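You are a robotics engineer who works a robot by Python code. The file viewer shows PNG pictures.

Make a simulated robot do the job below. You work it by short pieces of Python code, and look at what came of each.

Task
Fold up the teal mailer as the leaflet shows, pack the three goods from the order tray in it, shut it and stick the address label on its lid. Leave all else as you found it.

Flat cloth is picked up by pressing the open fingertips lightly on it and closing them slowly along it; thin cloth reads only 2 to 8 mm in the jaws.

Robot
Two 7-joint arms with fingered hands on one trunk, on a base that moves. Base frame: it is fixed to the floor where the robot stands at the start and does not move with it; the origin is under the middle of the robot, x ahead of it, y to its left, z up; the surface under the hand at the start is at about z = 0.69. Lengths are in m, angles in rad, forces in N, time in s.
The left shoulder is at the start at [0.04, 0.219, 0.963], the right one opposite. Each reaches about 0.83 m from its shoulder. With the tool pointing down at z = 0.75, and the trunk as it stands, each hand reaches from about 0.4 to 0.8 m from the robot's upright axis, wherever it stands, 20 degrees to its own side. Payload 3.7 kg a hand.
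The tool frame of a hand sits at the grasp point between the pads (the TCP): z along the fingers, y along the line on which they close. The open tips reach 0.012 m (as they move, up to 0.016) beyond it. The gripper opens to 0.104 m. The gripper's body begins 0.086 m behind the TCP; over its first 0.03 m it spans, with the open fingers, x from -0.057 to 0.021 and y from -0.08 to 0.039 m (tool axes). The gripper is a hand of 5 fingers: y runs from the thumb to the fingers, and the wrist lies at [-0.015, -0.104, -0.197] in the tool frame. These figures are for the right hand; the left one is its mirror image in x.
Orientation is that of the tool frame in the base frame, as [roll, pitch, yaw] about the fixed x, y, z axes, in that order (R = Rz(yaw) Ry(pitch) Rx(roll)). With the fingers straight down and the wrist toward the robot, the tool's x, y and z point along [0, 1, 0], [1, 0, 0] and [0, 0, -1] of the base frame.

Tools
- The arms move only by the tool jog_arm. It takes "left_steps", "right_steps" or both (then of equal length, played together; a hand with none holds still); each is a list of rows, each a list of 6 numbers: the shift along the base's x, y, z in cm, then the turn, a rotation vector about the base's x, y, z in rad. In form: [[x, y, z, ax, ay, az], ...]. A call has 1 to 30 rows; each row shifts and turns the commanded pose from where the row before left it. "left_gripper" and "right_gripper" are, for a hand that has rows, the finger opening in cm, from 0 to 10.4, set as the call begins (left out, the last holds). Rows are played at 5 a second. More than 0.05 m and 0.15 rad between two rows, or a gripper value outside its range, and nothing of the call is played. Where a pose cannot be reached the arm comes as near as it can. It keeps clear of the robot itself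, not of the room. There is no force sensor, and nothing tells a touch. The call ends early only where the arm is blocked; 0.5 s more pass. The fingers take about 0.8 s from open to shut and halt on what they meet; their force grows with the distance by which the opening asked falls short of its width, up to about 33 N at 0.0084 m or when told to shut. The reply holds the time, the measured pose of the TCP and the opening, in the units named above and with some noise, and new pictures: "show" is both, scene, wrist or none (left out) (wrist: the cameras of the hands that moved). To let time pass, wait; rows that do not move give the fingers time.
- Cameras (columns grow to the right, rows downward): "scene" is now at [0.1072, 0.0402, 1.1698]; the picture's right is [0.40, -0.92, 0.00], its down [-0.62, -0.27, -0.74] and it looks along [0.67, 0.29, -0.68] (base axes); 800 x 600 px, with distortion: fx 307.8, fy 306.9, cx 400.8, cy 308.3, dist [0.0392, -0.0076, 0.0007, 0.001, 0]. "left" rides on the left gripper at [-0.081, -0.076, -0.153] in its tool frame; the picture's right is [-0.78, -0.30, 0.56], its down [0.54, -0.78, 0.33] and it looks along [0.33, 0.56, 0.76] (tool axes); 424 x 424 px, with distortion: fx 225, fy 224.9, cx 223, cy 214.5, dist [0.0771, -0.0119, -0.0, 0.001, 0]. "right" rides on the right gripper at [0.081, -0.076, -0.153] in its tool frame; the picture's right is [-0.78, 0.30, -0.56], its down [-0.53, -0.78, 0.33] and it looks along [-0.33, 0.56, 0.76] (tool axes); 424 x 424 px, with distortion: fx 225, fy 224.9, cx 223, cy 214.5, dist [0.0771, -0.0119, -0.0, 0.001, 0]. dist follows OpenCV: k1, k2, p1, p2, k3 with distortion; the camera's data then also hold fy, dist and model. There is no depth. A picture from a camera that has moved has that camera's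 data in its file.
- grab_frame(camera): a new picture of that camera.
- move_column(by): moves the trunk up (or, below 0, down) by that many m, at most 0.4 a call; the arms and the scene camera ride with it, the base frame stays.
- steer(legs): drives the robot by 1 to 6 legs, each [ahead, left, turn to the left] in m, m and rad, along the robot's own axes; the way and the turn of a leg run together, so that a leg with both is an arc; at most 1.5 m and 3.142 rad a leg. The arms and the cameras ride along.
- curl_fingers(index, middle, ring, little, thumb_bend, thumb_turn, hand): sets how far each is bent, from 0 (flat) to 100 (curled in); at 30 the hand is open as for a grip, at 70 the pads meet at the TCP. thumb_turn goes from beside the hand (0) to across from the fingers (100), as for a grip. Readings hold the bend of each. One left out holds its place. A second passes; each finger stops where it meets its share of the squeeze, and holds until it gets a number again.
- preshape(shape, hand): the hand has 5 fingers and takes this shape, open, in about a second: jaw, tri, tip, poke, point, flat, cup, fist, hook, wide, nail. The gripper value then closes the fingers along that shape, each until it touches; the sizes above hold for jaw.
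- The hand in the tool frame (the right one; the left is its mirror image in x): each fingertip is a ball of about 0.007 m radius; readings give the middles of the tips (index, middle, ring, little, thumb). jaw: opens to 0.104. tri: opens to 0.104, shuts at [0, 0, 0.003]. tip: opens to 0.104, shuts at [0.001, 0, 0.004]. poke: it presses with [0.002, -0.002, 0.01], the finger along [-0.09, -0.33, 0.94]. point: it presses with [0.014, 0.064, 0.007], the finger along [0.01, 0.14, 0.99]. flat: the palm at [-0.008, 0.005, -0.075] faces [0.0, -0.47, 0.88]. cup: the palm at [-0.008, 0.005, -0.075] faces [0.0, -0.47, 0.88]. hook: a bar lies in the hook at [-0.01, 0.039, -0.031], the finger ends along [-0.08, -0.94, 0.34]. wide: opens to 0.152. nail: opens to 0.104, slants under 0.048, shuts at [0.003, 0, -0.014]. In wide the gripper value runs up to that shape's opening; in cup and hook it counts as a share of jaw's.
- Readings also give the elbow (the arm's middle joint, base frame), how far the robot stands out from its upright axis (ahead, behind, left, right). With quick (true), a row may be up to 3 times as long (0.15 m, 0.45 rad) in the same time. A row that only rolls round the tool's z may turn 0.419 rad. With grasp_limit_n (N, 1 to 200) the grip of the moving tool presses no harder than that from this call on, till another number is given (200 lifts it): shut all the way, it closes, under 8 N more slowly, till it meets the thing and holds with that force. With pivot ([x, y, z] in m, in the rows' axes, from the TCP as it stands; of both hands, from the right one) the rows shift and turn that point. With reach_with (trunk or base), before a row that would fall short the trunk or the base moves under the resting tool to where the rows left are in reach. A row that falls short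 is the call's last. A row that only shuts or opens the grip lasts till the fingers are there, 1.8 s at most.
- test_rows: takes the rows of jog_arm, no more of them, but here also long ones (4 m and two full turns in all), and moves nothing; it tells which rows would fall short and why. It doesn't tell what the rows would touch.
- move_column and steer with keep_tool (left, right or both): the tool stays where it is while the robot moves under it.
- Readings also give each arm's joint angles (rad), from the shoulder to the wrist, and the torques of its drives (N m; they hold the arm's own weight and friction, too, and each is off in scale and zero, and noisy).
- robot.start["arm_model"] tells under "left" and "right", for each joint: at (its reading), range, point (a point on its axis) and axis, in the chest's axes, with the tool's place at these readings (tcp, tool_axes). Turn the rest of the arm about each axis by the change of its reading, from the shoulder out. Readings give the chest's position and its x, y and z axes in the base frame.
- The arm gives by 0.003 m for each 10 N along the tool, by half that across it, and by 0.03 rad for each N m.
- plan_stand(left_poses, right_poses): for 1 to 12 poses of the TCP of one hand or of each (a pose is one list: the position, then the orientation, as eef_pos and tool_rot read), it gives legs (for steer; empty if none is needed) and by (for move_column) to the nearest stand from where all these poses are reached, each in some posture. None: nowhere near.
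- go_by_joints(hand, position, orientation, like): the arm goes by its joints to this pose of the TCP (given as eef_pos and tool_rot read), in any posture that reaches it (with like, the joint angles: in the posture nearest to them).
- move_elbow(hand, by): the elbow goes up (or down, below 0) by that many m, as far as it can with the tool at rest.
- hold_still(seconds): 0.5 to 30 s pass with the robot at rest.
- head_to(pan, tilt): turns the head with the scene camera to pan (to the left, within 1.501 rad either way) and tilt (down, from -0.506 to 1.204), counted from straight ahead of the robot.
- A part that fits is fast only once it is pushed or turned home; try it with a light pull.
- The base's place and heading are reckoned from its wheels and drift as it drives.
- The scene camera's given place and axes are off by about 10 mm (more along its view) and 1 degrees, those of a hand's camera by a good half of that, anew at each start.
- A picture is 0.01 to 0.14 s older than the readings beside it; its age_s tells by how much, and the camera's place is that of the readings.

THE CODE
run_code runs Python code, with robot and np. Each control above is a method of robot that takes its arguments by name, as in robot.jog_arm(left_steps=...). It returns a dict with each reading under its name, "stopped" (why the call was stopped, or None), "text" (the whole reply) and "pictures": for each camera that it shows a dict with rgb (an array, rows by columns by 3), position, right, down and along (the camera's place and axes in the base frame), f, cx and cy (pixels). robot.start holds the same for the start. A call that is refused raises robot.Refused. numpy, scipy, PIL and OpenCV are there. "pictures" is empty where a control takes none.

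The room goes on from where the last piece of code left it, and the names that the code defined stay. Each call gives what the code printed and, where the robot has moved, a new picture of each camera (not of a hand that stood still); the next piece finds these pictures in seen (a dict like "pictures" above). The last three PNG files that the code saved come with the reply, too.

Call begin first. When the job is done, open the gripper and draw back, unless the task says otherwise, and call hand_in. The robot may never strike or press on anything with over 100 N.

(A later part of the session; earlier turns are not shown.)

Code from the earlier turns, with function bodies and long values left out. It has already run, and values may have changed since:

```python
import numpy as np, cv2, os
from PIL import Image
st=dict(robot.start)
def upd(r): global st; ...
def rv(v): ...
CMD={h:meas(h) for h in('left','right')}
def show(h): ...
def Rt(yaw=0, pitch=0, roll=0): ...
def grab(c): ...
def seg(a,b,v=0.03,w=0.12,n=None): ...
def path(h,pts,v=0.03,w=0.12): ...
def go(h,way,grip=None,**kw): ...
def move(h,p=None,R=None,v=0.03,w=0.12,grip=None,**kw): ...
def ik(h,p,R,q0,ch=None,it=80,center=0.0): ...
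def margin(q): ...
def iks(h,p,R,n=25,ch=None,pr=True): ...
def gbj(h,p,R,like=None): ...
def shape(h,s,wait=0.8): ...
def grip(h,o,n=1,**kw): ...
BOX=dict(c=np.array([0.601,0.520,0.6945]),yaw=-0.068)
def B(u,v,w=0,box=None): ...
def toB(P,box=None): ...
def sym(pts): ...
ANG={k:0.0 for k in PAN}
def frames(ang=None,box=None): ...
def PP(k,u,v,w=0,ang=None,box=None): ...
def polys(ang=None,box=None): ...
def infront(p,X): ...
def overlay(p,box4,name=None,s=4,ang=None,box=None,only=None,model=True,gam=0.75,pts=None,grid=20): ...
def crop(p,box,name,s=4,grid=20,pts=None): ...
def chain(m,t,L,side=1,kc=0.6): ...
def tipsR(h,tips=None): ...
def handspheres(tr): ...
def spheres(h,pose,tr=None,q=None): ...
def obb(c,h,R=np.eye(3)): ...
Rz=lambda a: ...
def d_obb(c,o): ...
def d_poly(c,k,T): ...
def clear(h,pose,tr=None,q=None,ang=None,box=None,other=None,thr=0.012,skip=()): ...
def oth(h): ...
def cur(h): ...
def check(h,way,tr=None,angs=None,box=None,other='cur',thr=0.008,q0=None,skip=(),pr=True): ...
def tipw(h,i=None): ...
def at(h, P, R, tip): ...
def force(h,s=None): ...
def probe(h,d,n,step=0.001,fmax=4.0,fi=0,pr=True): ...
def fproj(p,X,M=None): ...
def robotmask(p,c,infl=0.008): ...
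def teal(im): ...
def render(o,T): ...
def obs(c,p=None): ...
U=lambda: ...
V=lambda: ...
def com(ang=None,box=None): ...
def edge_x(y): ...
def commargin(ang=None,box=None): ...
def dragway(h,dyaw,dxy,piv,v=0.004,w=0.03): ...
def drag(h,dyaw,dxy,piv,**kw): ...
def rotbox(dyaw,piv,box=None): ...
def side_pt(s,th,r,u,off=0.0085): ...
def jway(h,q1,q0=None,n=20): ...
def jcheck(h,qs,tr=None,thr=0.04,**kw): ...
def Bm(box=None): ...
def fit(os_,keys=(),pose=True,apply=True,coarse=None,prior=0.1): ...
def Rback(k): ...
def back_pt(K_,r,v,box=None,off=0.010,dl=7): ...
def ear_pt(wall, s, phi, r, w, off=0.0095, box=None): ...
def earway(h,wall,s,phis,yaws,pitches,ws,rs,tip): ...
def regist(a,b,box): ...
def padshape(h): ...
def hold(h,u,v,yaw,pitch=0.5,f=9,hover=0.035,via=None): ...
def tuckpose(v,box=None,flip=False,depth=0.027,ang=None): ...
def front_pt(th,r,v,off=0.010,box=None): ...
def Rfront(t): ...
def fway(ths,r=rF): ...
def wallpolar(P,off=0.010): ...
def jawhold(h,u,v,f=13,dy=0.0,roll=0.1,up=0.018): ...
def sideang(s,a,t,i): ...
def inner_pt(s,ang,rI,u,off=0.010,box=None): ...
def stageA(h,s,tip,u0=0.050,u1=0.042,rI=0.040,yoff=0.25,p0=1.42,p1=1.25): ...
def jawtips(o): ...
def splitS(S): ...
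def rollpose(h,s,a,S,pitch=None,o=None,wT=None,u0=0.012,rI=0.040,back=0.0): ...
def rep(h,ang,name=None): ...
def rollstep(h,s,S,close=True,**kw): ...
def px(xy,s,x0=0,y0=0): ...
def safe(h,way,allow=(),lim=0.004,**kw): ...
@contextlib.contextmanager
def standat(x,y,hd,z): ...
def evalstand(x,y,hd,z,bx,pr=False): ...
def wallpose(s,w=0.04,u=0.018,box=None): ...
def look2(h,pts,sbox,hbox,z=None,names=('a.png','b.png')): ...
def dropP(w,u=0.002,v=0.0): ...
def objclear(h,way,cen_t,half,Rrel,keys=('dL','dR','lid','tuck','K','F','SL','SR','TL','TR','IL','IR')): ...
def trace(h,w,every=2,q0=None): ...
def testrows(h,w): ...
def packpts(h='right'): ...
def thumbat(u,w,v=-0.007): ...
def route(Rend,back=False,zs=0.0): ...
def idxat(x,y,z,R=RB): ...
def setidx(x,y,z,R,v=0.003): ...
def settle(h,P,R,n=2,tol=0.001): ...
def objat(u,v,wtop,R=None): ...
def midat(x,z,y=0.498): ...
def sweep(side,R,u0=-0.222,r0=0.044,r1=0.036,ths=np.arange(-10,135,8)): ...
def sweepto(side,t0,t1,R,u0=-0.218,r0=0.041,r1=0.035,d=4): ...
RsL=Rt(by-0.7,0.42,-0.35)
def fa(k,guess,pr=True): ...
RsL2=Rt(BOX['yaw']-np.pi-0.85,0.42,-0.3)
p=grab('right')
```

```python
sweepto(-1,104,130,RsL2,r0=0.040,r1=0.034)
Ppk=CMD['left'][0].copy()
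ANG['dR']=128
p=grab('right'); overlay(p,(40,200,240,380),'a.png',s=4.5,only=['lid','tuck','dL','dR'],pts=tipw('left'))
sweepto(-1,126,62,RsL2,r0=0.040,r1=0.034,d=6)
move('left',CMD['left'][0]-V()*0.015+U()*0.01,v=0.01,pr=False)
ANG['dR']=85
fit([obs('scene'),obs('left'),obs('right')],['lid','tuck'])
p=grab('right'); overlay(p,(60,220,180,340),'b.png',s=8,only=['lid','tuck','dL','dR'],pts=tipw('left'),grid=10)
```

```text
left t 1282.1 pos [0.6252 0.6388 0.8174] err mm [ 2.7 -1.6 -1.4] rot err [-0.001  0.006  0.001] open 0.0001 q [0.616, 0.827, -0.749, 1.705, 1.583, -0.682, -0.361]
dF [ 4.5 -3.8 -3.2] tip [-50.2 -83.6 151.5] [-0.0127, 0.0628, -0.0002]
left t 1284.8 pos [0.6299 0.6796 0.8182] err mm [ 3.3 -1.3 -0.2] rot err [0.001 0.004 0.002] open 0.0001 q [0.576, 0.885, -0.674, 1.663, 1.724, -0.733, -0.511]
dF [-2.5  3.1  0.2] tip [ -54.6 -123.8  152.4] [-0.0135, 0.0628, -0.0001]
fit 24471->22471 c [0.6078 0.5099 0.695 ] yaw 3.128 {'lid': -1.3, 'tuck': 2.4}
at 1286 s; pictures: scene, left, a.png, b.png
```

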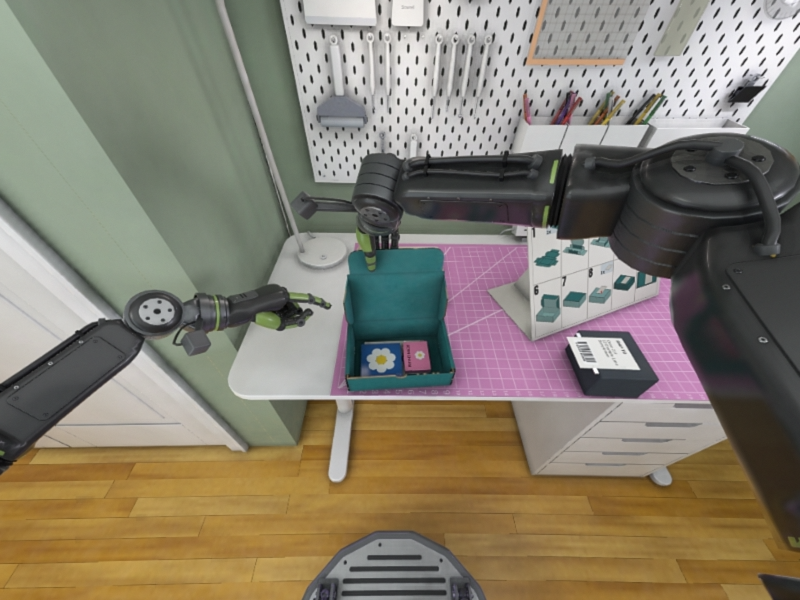

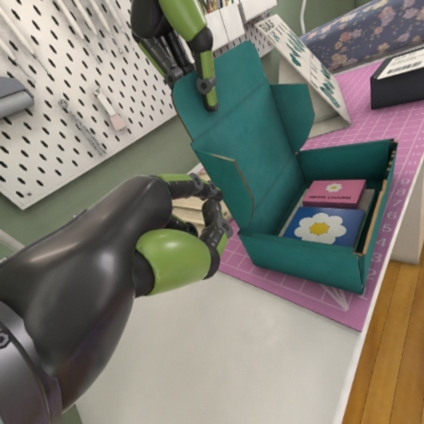

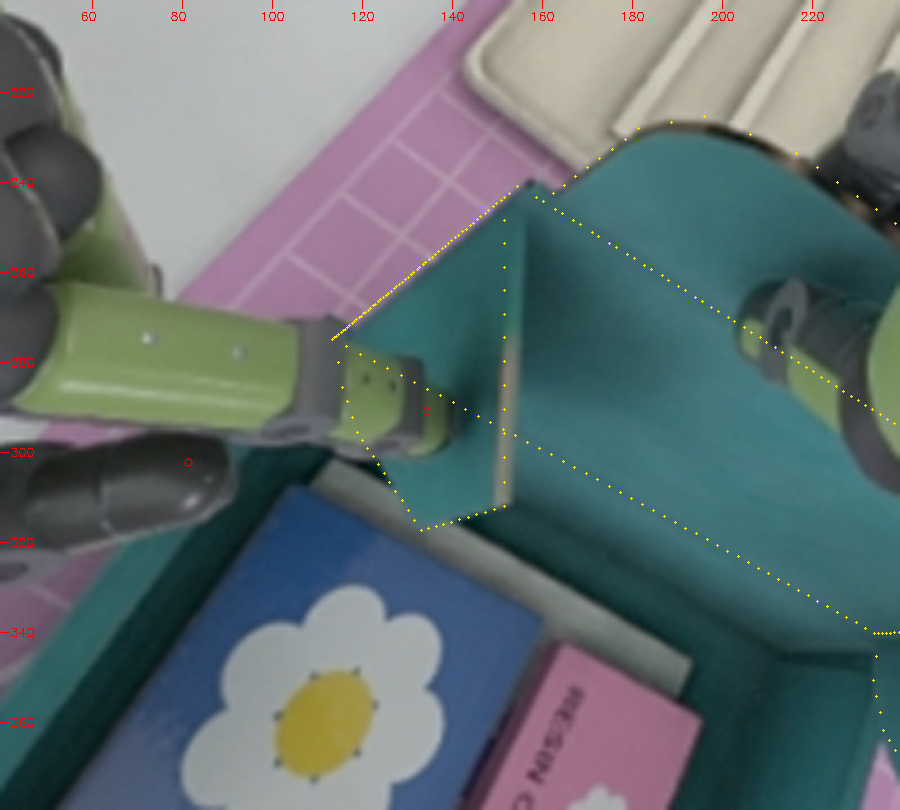

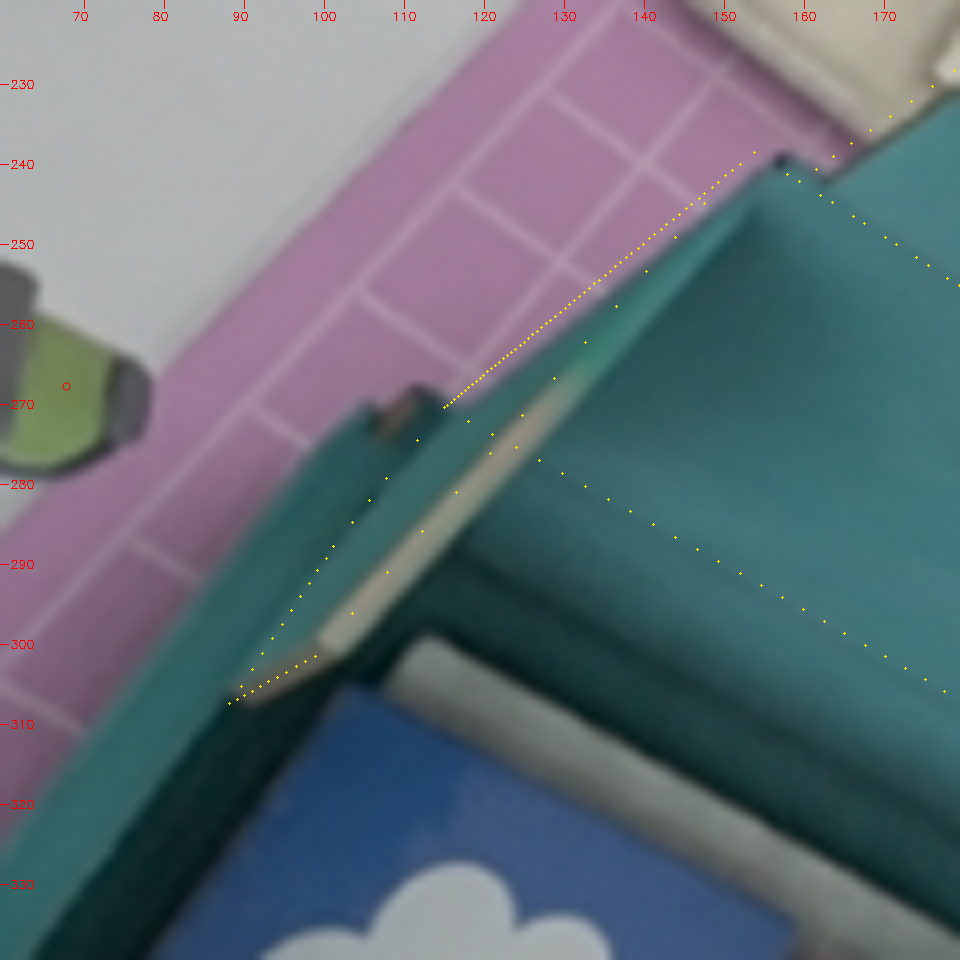

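```python
ANG['dR']=85
grip('right',4.0,n=4)
wr=path('right',[(CMD['right'][0]+[0,0,0.065],CMD['right'][1]),(np.array([0.66,0.44,0.985]),Rt(0.1))],v=0.02,w=0.08)
go('right',safe('right',wr,thr=0.02))
wl=path('left',[(np.array([0.57,0.74,0.86]),Rt(-0.5,0.15,-0.4))],v=0.015,w=0.08)
go('left',safe('left',wl,thr=0.03))
shape('left','jaw'); grip('left',9.0,n=4)
fit([obs('scene'),obs('left'),obs('right')],['K','lid','tuck'])
trL=tipsR('left'); print(trL)
def pinpose(rol=0.45,vv=-0.109,uc=0.0,w=0.071,tr=None,pit=0.0):
    t=(trL if tr is None else tr).copy(); t[:,0]*=-1
    a,b=t[4],t[0]                      # thumb, index
    e1=(b-a)/np.linalg.norm(b-a); R=Rt(BOX['yaw']-np.pi,0,-rol)
    d=R@e1; tg=-U(); ax=np.cross(d,tg); R=rv(ax/np.linalg.norm(ax)*np.arcsin(np.linalg.norm(ax)))@R
    return (B(uc,vv,w)-R@((a+b)/2),R)
for rol in (0.25,0.35,0.45,0.55):
    Pp=pinpose(rol); 
    t=trL.copy(); t[:,0]*=-1
    print(rol,np.round(toB(t@Pp[1].T+Pp[0])*1000,1).tolist())
    m={}
    q,e=ik('left',*Pp,np.array(st['left_joint angles']),it=60,center=0.1)
    for al in range(0,95,8):
        for k,d in clear('left',Pp,trL,q,{'lid':al},None,None,0.03).items(): m[k]=min(m.get(k,9),d)
    print('   ',np.round(q,2),round(margin(q),2),{k:round(d*1000) for k,d in sorted(m.items(),key=lambda x:x[1]) if d<0.012})
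```

```text
right n 11 margin 0.51 ikerr 0.0000 {'thbT~tuck': (14, 0)}
right t 1290.2 pos [0.6619 0.4391 0.9857] err mm [ 1.9 -0.9  0.7] rot err [ 0.    -0.001 -0.001] open 0.0402 q [1.906, 0.497, -1.785, 1.623, 1.314, -1.129, 1.037]
left n 6 margin 0.52 ikerr 0.0000 {}
left t 1291.9 pos [0.5706 0.7389 0.861 ] err mm [ 0.6 -1.1  1. ] rot err [0.001 0.001 0.004] open 0.0001 q [0.565, 1.208, -0.675, 1.993, 1.477, -0.768, 0.243]
fit 20912->20846 c [0.608 0.509 0.695] yaw 3.126 {'K': 88.3, 'lid': -3.6, 'tuck': 4.7}
[[ 0.006   0.0492  0.0057]
 [-0.0111  0.0512  0.0039]
 [-0.0279  0.0535  0.0005]
 [-0.0427  0.0508 -0.0157]
 [ 0.0002 -0.0531  0.0032]]
0.25 [[-51.2, -109.0, 71.0], [-52.2, -126.1, 68.5], [-53.5, -143.3, 67.7], [-49.6, -161.5, 79.7], [51.2, -109.0, 71.0]]
    [ 0.69  0.63 -0.95  1.91  0.42 -1.29  1.23] 0.6 {'thbT~TR': -2, 'thbT~SR': -2, 'idxT~TR': -1, 'idxT~SR': -1, 'thbT~dR': -1, 'idxT~dR': 0, 'thb~dR': 2, 'thbT~lid': 2, 'idxT~lid': 2, 'thbT~IR': 2, 'thbT~eFR': 2, 'idxT~IR': 3, 'idxT~eKR': 3, 'idx~dR': 4, 'thb~lid': 5, 'idx~lid': 6, 'thbT~tuck': 10, 'midT~TR': 11, 'midT~SR': 11, 'palm~dR': 11, 'idxT~K': 11}
0.35 [[-51.2, -109.0, 71.0], [-52.2, -125.8, 66.8], [-53.5, -142.8, 64.3], [-49.6, -162.1, 74.4], [51.2, -109.0, 71.0]]
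    [ 0.63  0.66 -0.9   1.92  0.46 -1.19  1.23] 0.6 {'thbT~TR': -2, 'thbT~SR': -2, 'idxT~TR': -1, 'idxT~SR': -1, 'thbT~dR': -1, 'idxT~dR': 0, 'thbT~lid': 2, 'idxT~lid': 2, 'thbT~IR': 2, 'thbT~eFR': 2, 'idxT~IR': 3, 'thb~dR': 3, 'idxT~eKR': 3, 'idx~dR': 5, 'idx~lid': 7, 'thb~lid': 7, 'thbT~tuck': 10, 'midT~TR': 10, 'midT~SR': 10, 'idxT~K': 11}
0.45 [[-51.2, -109.0, 71.0], [-52.2, -125.3, 65.2], [-53.5, -142.0, 60.9], [-49.6, -162.2, 69.1], [51.2, -109.0, 71.0]]
    [ 0.57  0.69 -0.84  1.91  0.5  -1.08  1.23] 0.6 {'thbT~TR': -2, 'thbT~SR': -2, 'idxT~TR': -1, 'idxT~SR': -1, 'thbT~dR': -1, 'idxT~dR': 0, 'thbT~lid': 2, 'idxT~lid': 2, 'thbT~IR': 2, 'thbT~eFR': 2, 'idxT~IR': 3, 'idxT~eKR': 3, 'thb~dR': 5, 'idx~dR': 7, 'idx~lid': 8, 'thb~lid': 9, 'midT~TR': 9, 'midT~SR': 9, 'thbT~tuck': 10, 'idxT~K': 11}
0.55 [[-51.2, -109.0, 71.0], [-52.2, -124.6, 63.6], [-53.5, -140.8, 57.7], [-49.6, -161.7, 63.8], [51.2, -109.0, 71.0]]
    [ 0.52  0.71 -0.79  1.9   0.56 -0.97  1.22] 0.61 {'thbT~TR': -2, 'thbT~SR': -2, 'idxT~TR': -1, 'idxT~SR': -1, 'thbT~dR': -1, 'idxT~dR': 0, 'thbT~lid': 2, 'idxT~lid': 2, 'thbT~IR': 2, 'thbT~eFR': 2, 'idxT~IR': 3, 'idxT~eKR': 3, 'thb~dR': 7, 'idx~dR': 8, 'midT~SR': 9, 'midT~TR': 9, 'thbT~tuck': 10, 'idx~lid': 10, 'thb~lid': 11, 'idxT~K': 11, 'midT~eKR': 11}
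at 1296 s; pictures: scene, right, left
```

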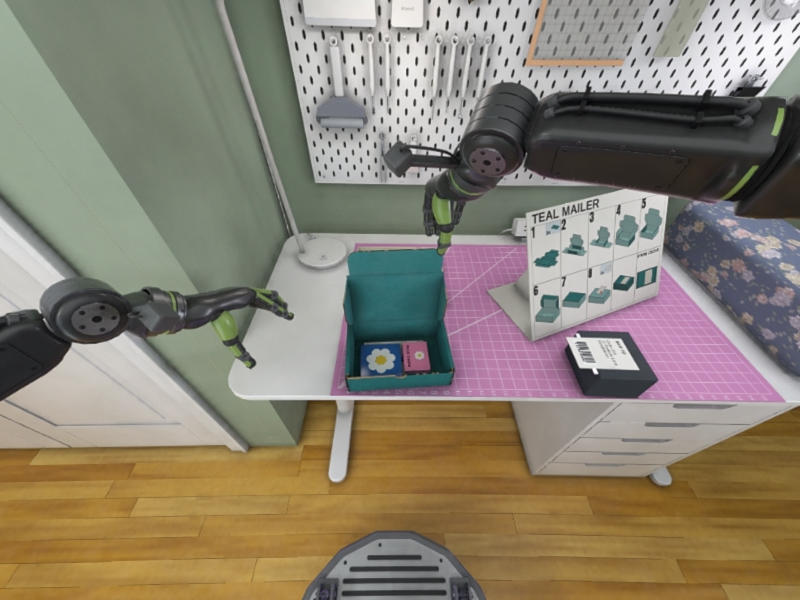

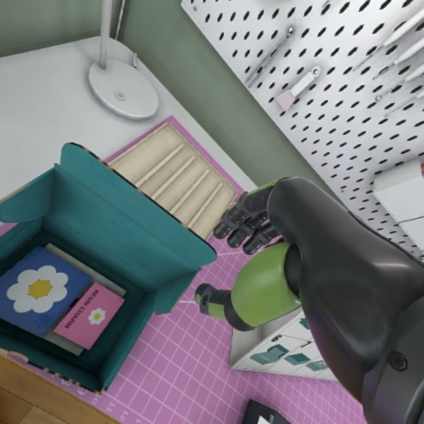

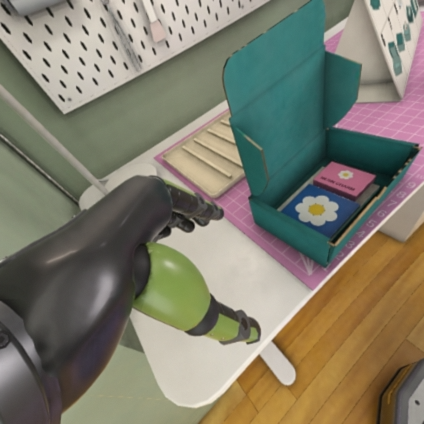

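```python
Pp=pinpose(0.45,vv=-0.110,uc=0.002)
wl=path('left',[(Pp[0]-V()*0.04+[0,0,0.03],Pp[1]),(Pp[0]-V()*0.005+[0,0,0.012],Pp[1])],v=0.012,w=0.08)
go('left',safe('left',wl,thr=0.012,lim=0.002))
settle('left',Pp[0]+[0,0,0.005],Pp[1])
print(np.round(toB(tipw('left'))*1000,1).tolist())
fit([obs('scene'),obs('left'),obs('right')],['lid','tuck'])
print(np.round(toB(tipw('left'))*1000,1).tolist())
p=grab('left'); overlay(p,(150,150,400,400),'a.png',s=4,only=['SR','IR','TR','dR','F'],pts=tipw('left'))
p=grab('scene'); overlay(p,(310,300,410,400),'b.png',s=9,only=['SR','IR','TR'],pts=tipw('left'),grid=10)
```

```text
left n 13 margin 0.49 ikerr 0.0000 {'idxT~dR': (6, 12), 'thbT~TR': (12, 12), 'thbT~SR': (12, 12), 'idxT~TR': (12, 12), 'idxT~SR': (12, 12)}
left t 1298.6 pos [0.6133 0.6276 0.7811] err mm [ 3.8 -1.2  0.4] rot err [-0.004 -0.001 -0.002] open 0.0928 q [0.586, 0.703, -0.822, 1.943, 0.536, -1.108, 1.223]
[[-49.8, -110.9, 76.1], [-50.8, -127.1, 70.2], [-52.1, -143.8, 65.9], [-48.2, -164.0, 74.0], [52.7, -111.1, 76.0]]
fit 30657->30271 c [0.6087 0.5091 0.695 ] yaw 3.117 {'lid': -3.1, 'tuck': 4.5}
[[-48.1, -111.2, 76.1], [-49.0, -127.5, 70.2], [-50.1, -144.2, 65.9], [-46.0, -164.4, 74.0], [54.4, -110.5, 76.0]]
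at 1300 s; pictures: scene, left, a.png, b.png
```

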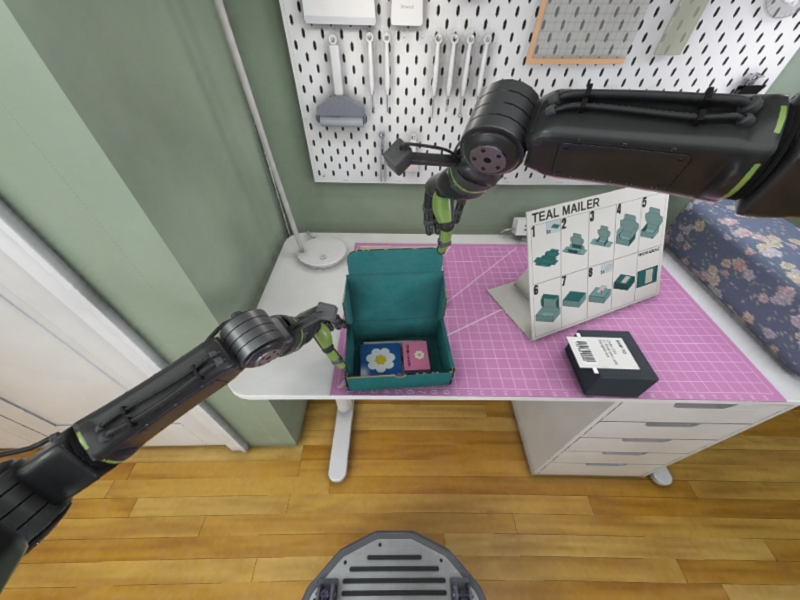

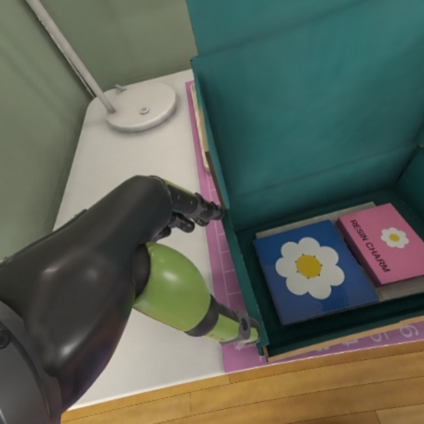

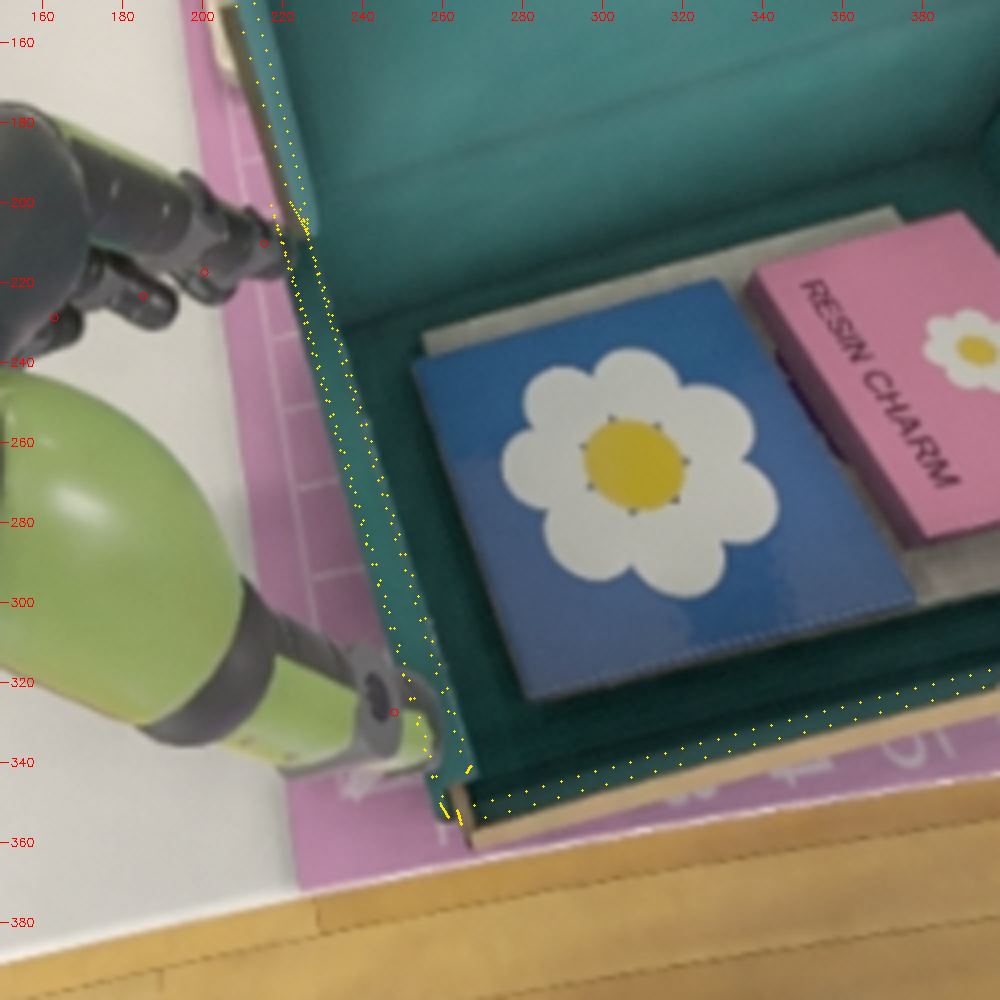

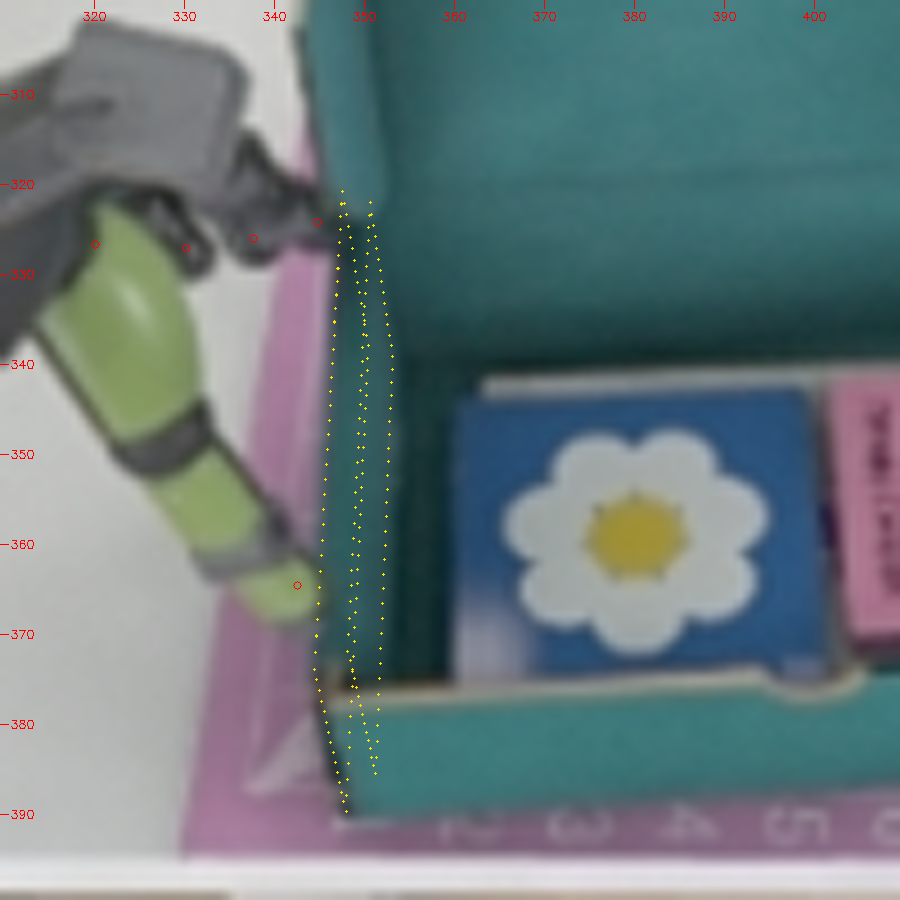

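```python
move('left',CMD['left'][0]+V()*0.0028-U()*0.002,v=0.003,pr=False)
df=probe('left',[0,0,-1],16,fmax=13,pr=True)
print(np.round(toB(tipw('left'))*1000,1).tolist())
p=grab('left'); overlay(p,(150,150,400,400),'a.png',s=4,model=False,pts=tipw('left'))
```

```text
0 cmd [   2.8 -114.1   77.4] err [ 3.  -1.7 -0.5] tip [ -49.9 -108.    74.2] [-0.006, 0.0492, 0.0057] dF [0. 0. 0.]
1 cmd [   2.8 -114.1   76.4] err [ 3.4 -1.1  0.4] tip [ -50.3 -108.6   74.2] [-0.006, 0.0492, 0.0057] dF [0. 0. 0.]
2 cmd [   2.8 -114.1   75.4] err [ 3.5 -0.9 -0. ] tip [ -50.4 -108.8   72.8] [-0.006, 0.0492, 0.0057] dF [ 0.2 -0.3 -0.2]
3 cmd [   2.8 -114.1   74.4] err [ 3.1 -0.  -0.4] tip [ -49.9 -109.7   71.4] [-0.006, 0.0492, 0.0057] dF [-1.4  1.1  1. ]
4 cmd [   2.8 -114.1   73.4] err [2.4 0.3 0.4] tip [ -49.2 -109.9   71.2] [-0.006, 0.0492, 0.0057] dF [-0.2  1.   1. ]
5 cmd [   2.8 -114.1   72.4] err [ 2.9 -0.2  0.9] tip [ -53.8 -110.2   71.4] [-0.0058, 0.0533, 0.0047] dF [ 0.5  0.6 -1. ]
6 cmd [   2.8 -114.1   71.4] err [ 3.1  0.2 -1.2] tip [ -49.1 -110.3   66.6] [-0.0056, 0.0484, 0.0062] dF [ 0.1 -0.3 -0.4]
7 cmd [   2.8 -114.1   70.4] err [ 2.9 -0.5  0.2] tip [ -48.9 -109.5   67.1] [-0.0056, 0.0484, 0.0062] dF [ 1.3 -0.3 -1.4]
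8 cmd [   2.8 -114.1   69.4] err [ 2.9 -0.3  1.2] tip [ -52.5 -110.4   70. ] [-0.0065, 0.052, 0.0033] dF [ 0.5  0.3 -0.6]
9 cmd [   2.8 -114.1   68.4] err [ 2.8 -0.2  1.9] tip [ -52.4 -110.4   69.6] [-0.0065, 0.052, 0.0033] dF [ 2.6 -1.9 -5.7]
10 cmd [   2.8 -114.1   67.4] err [ 3.8 -1.   1.3] tip [ -53.4 -109.5   67.9] [-0.0065, 0.052, 0.0033] dF [ 2.7 -1.5 -5.7]
11 cmd [   2.8 -114.1   66.4] err [ 3.4 -0.7  2.2] tip [ -53.  -109.8   67.8] [-0.0065, 0.052, 0.0033] dF [ 0.7 -2.1 -7. ]
12 cmd [   2.8 -114.1   65.4] err [ 3.3 -0.6  2.9] tip [ -52.9 -109.8   67.4] [-0.0065, 0.052, 0.0033] dF [ 2.8 -2.9 -7.6]
13 cmd [   2.8 -114.1   64.4] err [ 3.7 -1.   3.8] tip [ -53.3 -109.4   67.2] [-0.0065, 0.052, 0.0033] dF [  2.9  -4.4 -11.2]
14 cmd [   2.8 -114.1   63.4] err [ 3.4 -0.9  4.9] tip [ -53.  -109.4   67.3] [-0.0065, 0.052, 0.0033] dF [  1.7  -3.1 -11.8]
15 cmd [   2.8 -114.1   62.4] err [ 3.  -0.2  7.7] tip [ -52.6 -110.    69. ] [-0.0065, 0.052, 0.0033] dF [  0.7  -1.7 -11.5]
[[-52.6, -110.0, 69.0], [-50.6, -125.5, 60.7], [-51.8, -142.1, 56.3], [-47.9, -162.4, 64.3], [52.1, -107.8, 68.5]]
at 1310 s; pictures: scene, left, a.png
```

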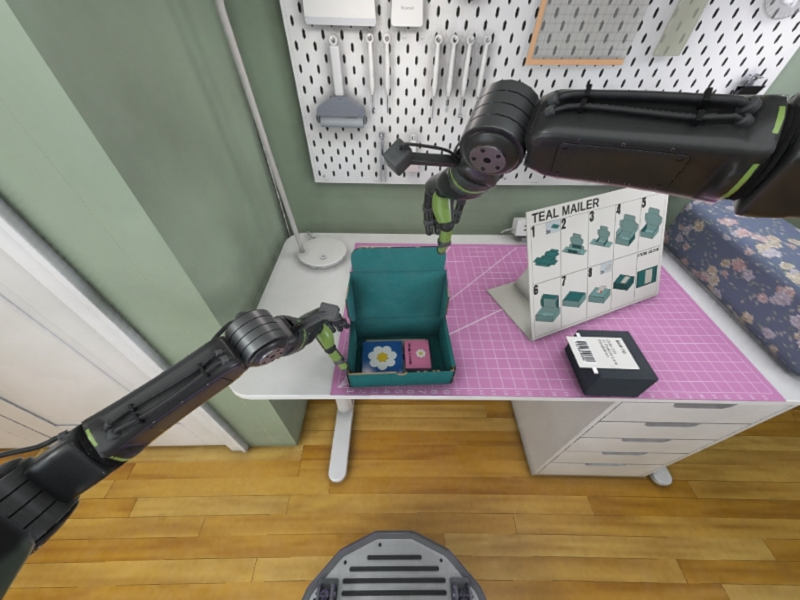

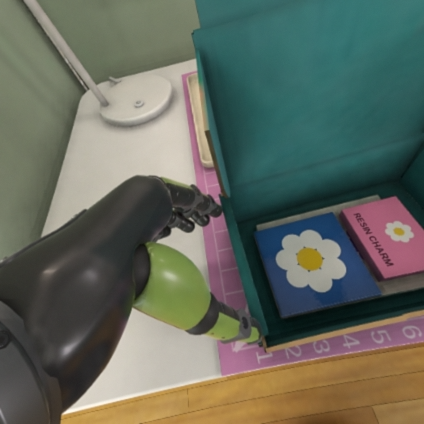

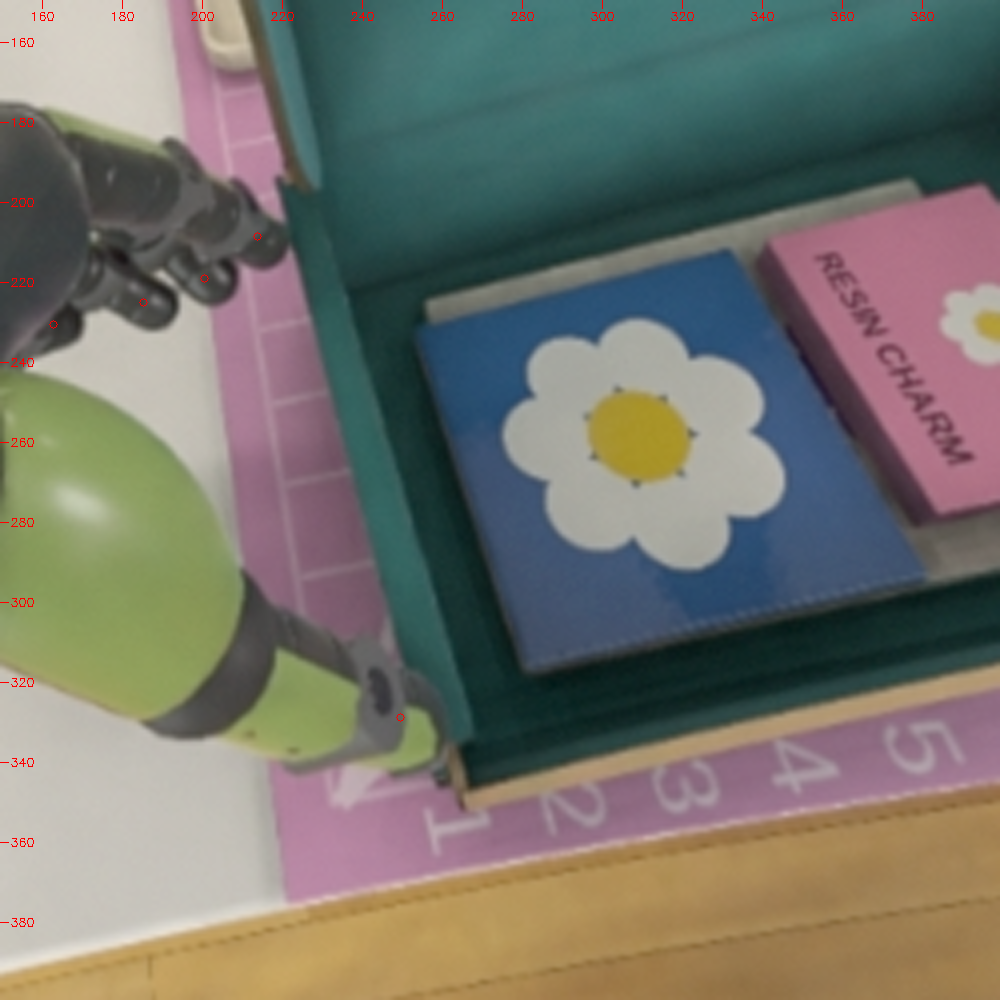

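```python
move('left',CMD['left'][0]+[0,0,0.018],v=0.004,pr=False)
grip('left',8.3,n=3)
trL=tipsR('left')
fit([obs('scene'),obs('left'),obs('right')],['lid','tuck'])
Pp=pinpose(0.40,vv=-0.1063,uc=0.0)
settle('left',Pp[0]+[0,0,0.008],Pp[1])
settle('left',Pp[0]+[0,0,0.003],Pp[1],n=3,tol=0.0007)
print(np.round(toB(tipw('left'))*1000,1).tolist()); show('left')
p=grab('left'); overlay(p,(180,170,300,370),'a.png',s=5,only=['SR','IR','TR'],pts=tipw('left'),grid=10)
```

```text
fit 39289->29429 c [0.6172 0.5032 0.695 ] yaw 3.070 {'lid': -5.2, 'tuck': 8.4}
[[-50.1, -106.3, 72.5], [-48.8, -121.5, 67.1], [-47.8, -138.2, 63.0], [-47.2, -157.9, 71.1], [47.7, -105.8, 73.9]]
left t 1317.8 pos [0.6259 0.6129 0.7705] err mm [ 1.8 -0.9 -0.8] rot err [-0.002  0.008  0.002] open 0.0832 q [0.654, 0.641, -0.874, 1.843, 0.564, -1.121, 1.143]
at 1318 s; pictures: scene, left, a.png
```

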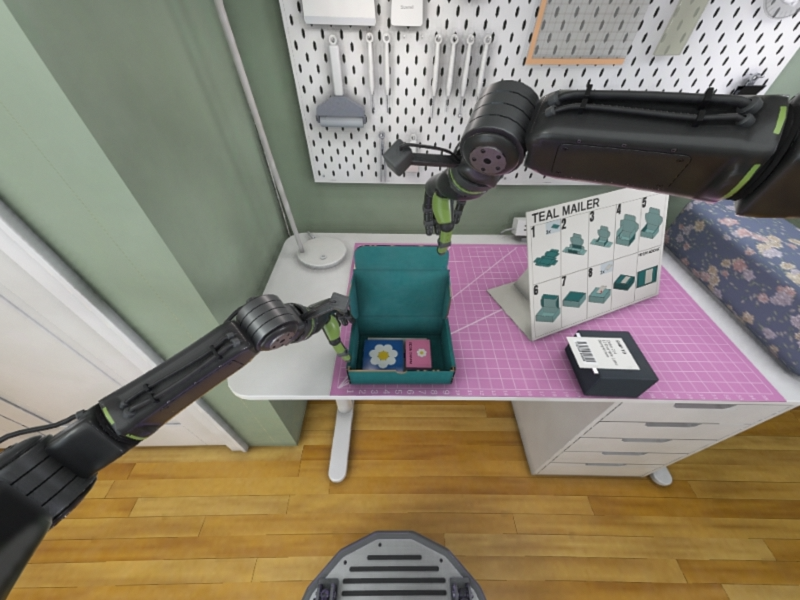

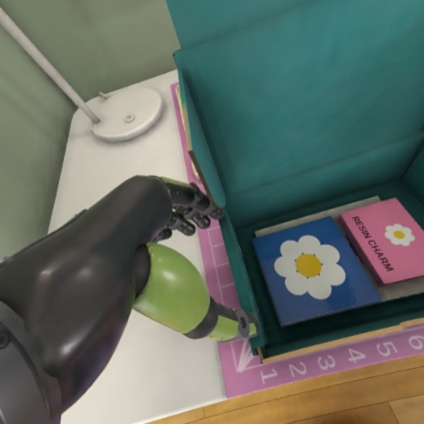

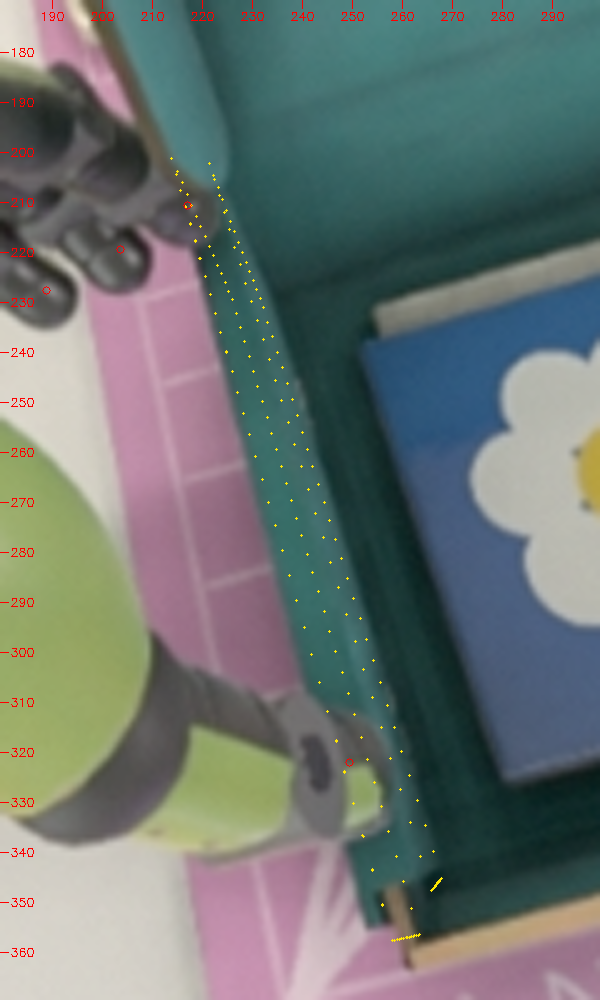

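```python
df=probe('left',[0,0,-1],14,fmax=12,pr=True)
print(np.round(toB(tipw('left'))*1000,1).tolist())
fit([obs('scene'),obs('left'),obs('right')],['lid','tuck'])
p=grab('left'); overlay(p,(180,170,300,370),'a.png',s=5,only=['SR','IR','TR'],pts=tipw('left'),grid=10)
```

```text
0 cmd [   1.  -110.9   75.3] err [ 1.5 -1.6 -1.1] tip [ -49.9 -105.6   71.2] [-0.0055, 0.049, 0.0044] dF [0. 0. 0.]
1 cmd [   1.  -110.9   74.3] err [ 1.7 -1.4 -0.4] tip [ -50.  -105.8   70.9] [-0.0055, 0.049, 0.0044] dF [0. 0. 0.]
2 cmd [   1.  -110.9   73.3] err [ 2.6 -0.3  0.1] tip [ -50.9 -107.    70.3] [-0.0055, 0.049, 0.0044] dF [-0.8  0.   0.6]
3 cmd [   1.  -110.9   72.3] err [ 2.8 -0.6  0.9] tip [ -51.1 -106.6   70.2] [-0.0055, 0.049, 0.0044] dF [ 1.4 -1.9 -3.6]
4 cmd [   1.  -110.9   71.3] err [ 2.8 -0.8  1.9] tip [ -50.1 -106.5   70.9] [-0.0056, 0.048, 0.0037] dF [ 0.4 -0.2 -2.2]
5 cmd [   1.  -110.9   70.3] err [ 3.  -1.5  3.9] tip [ -50.3 -105.9   71.7] [-0.0056, 0.048, 0.0037] dF [ 2.3 -0.8 -4.7]
6 cmd [   1.  -110.9   69.3] err [ 3.  -0.5  5.4] tip [ -45.8 -105.5   71.4] [-0.0062, 0.0435, 0.0049] dF [ 1.7 -1.4 -5.8]
7 cmd [   1.  -110.9   68.3] err [ 5.7 -0.2  4.6] tip [ -50.4 -106.5   70.1] [-0.006, 0.0454, 0.0042] dF [-1.8 -3.4 -7. ]
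8 cmd [   1.  -110.9   67.3] err [ 4.9 -1.2  4.8] tip [ -51.9 -105.8   68.9] [-0.0056, 0.0477, 0.0047] dF [-2.3 -1.6 -6.4]
9 cmd [   1.  -110.9   66.3] err [ 4.9 -1.1  5.6] tip [ -51.9 -106.1   68.8] [-0.0056, 0.0477, 0.0047] dF [-3.4 -1.8 -7.5]
10 cmd [   1.  -110.9   65.3] err [ 4.4 -1.2  6.3] tip [ -52.4 -106.1   69.3] [-0.0058, 0.0487, 0.0039] dF [-1.6 -2.  -8.8]
11 cmd [   1.  -110.9   64.3] err [ 3.7 -1.   7.8] tip [ -51.7 -106.2   69.9] [-0.0058, 0.0487, 0.0039] dF [ -1.5  -1.9 -10. ]
12 cmd [   1.  -110.9   63.3] err [ 3.8 -0.8  8.9] tip [ -51.8 -106.4   69.9] [-0.0058, 0.0487, 0.0039] dF [ -0.6  -2.5 -12.1]
[[-51.8, -106.4, 69.9], [-50.0, -122.3, 63.0], [-49.9, -138.3, 59.6], [-49.2, -158.0, 67.5], [47.7, -106.0, 70.7]]
fit 33185->31263 c [0.6168 0.5001 0.695 ] yaw 3.061 {'lid': -4.2, 'tuck': 6.5}
at 1325 s; pictures: scene, left, a.png
```

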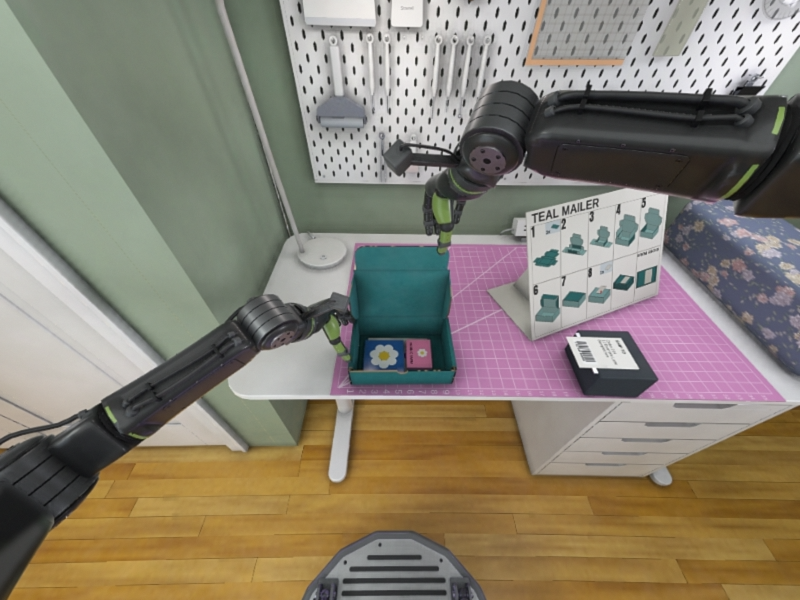

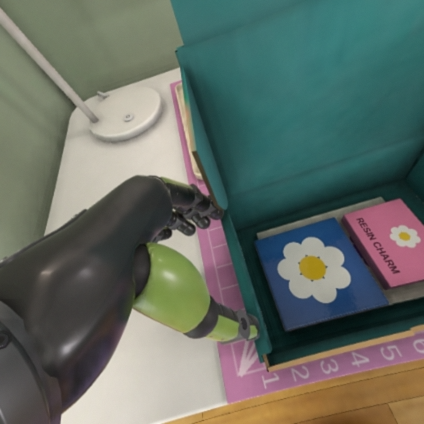

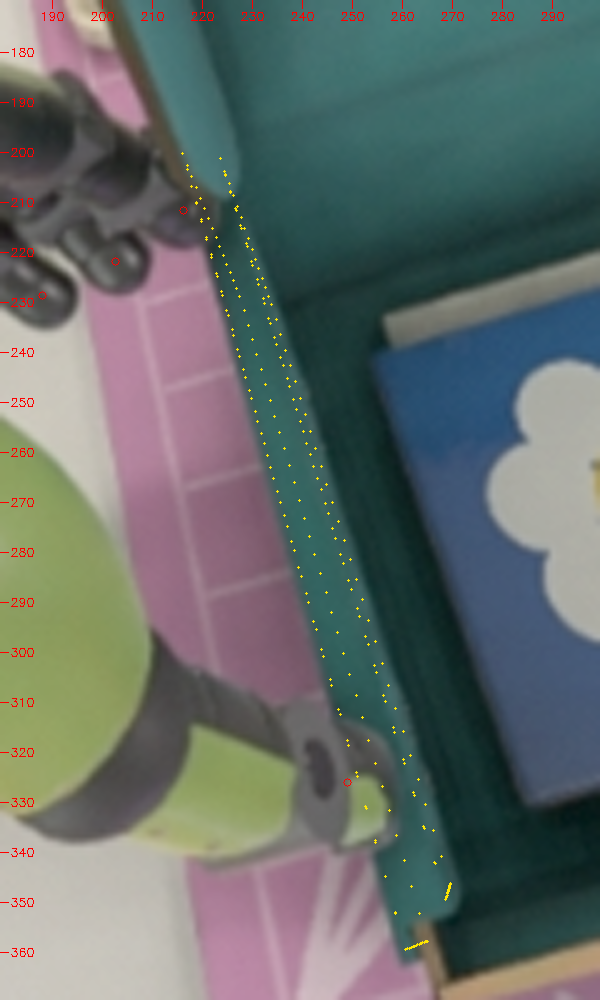

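```python
pa=grab('left'); f0=force('left')
upd(robot.hold_still(seconds=3)); pb=grab('left'); print(force('left')-f0, np.round(toB(tipw('left'))*1000,1).tolist())
A=crop(pa,(190,180,300,380),'/tmp/x.png',s=4.5,grid=10); Bb=crop(pb,(190,180,300,380),'/tmp/y.png',s=4.5,grid=10)
Image.fromarray(np.hstack([A,Bb])).save('a.png')
p=grab('scene'); overlay(p,(320,290,470,400),'b.png',s=6,only=['SR','SL','F'],pts=tipw('left'),grid=10)
```

```text
[ 1.8261 -1.7678 -1.3089] [[-50.7, -110.0, 69.8], [-48.7, -125.9, 62.9], [-48.4, -141.9, 59.6], [-47.6, -161.7, 67.5], [48.4, -109.4, 70.8]]
at 1328 s; pictures: scene, a.png, b.png
```

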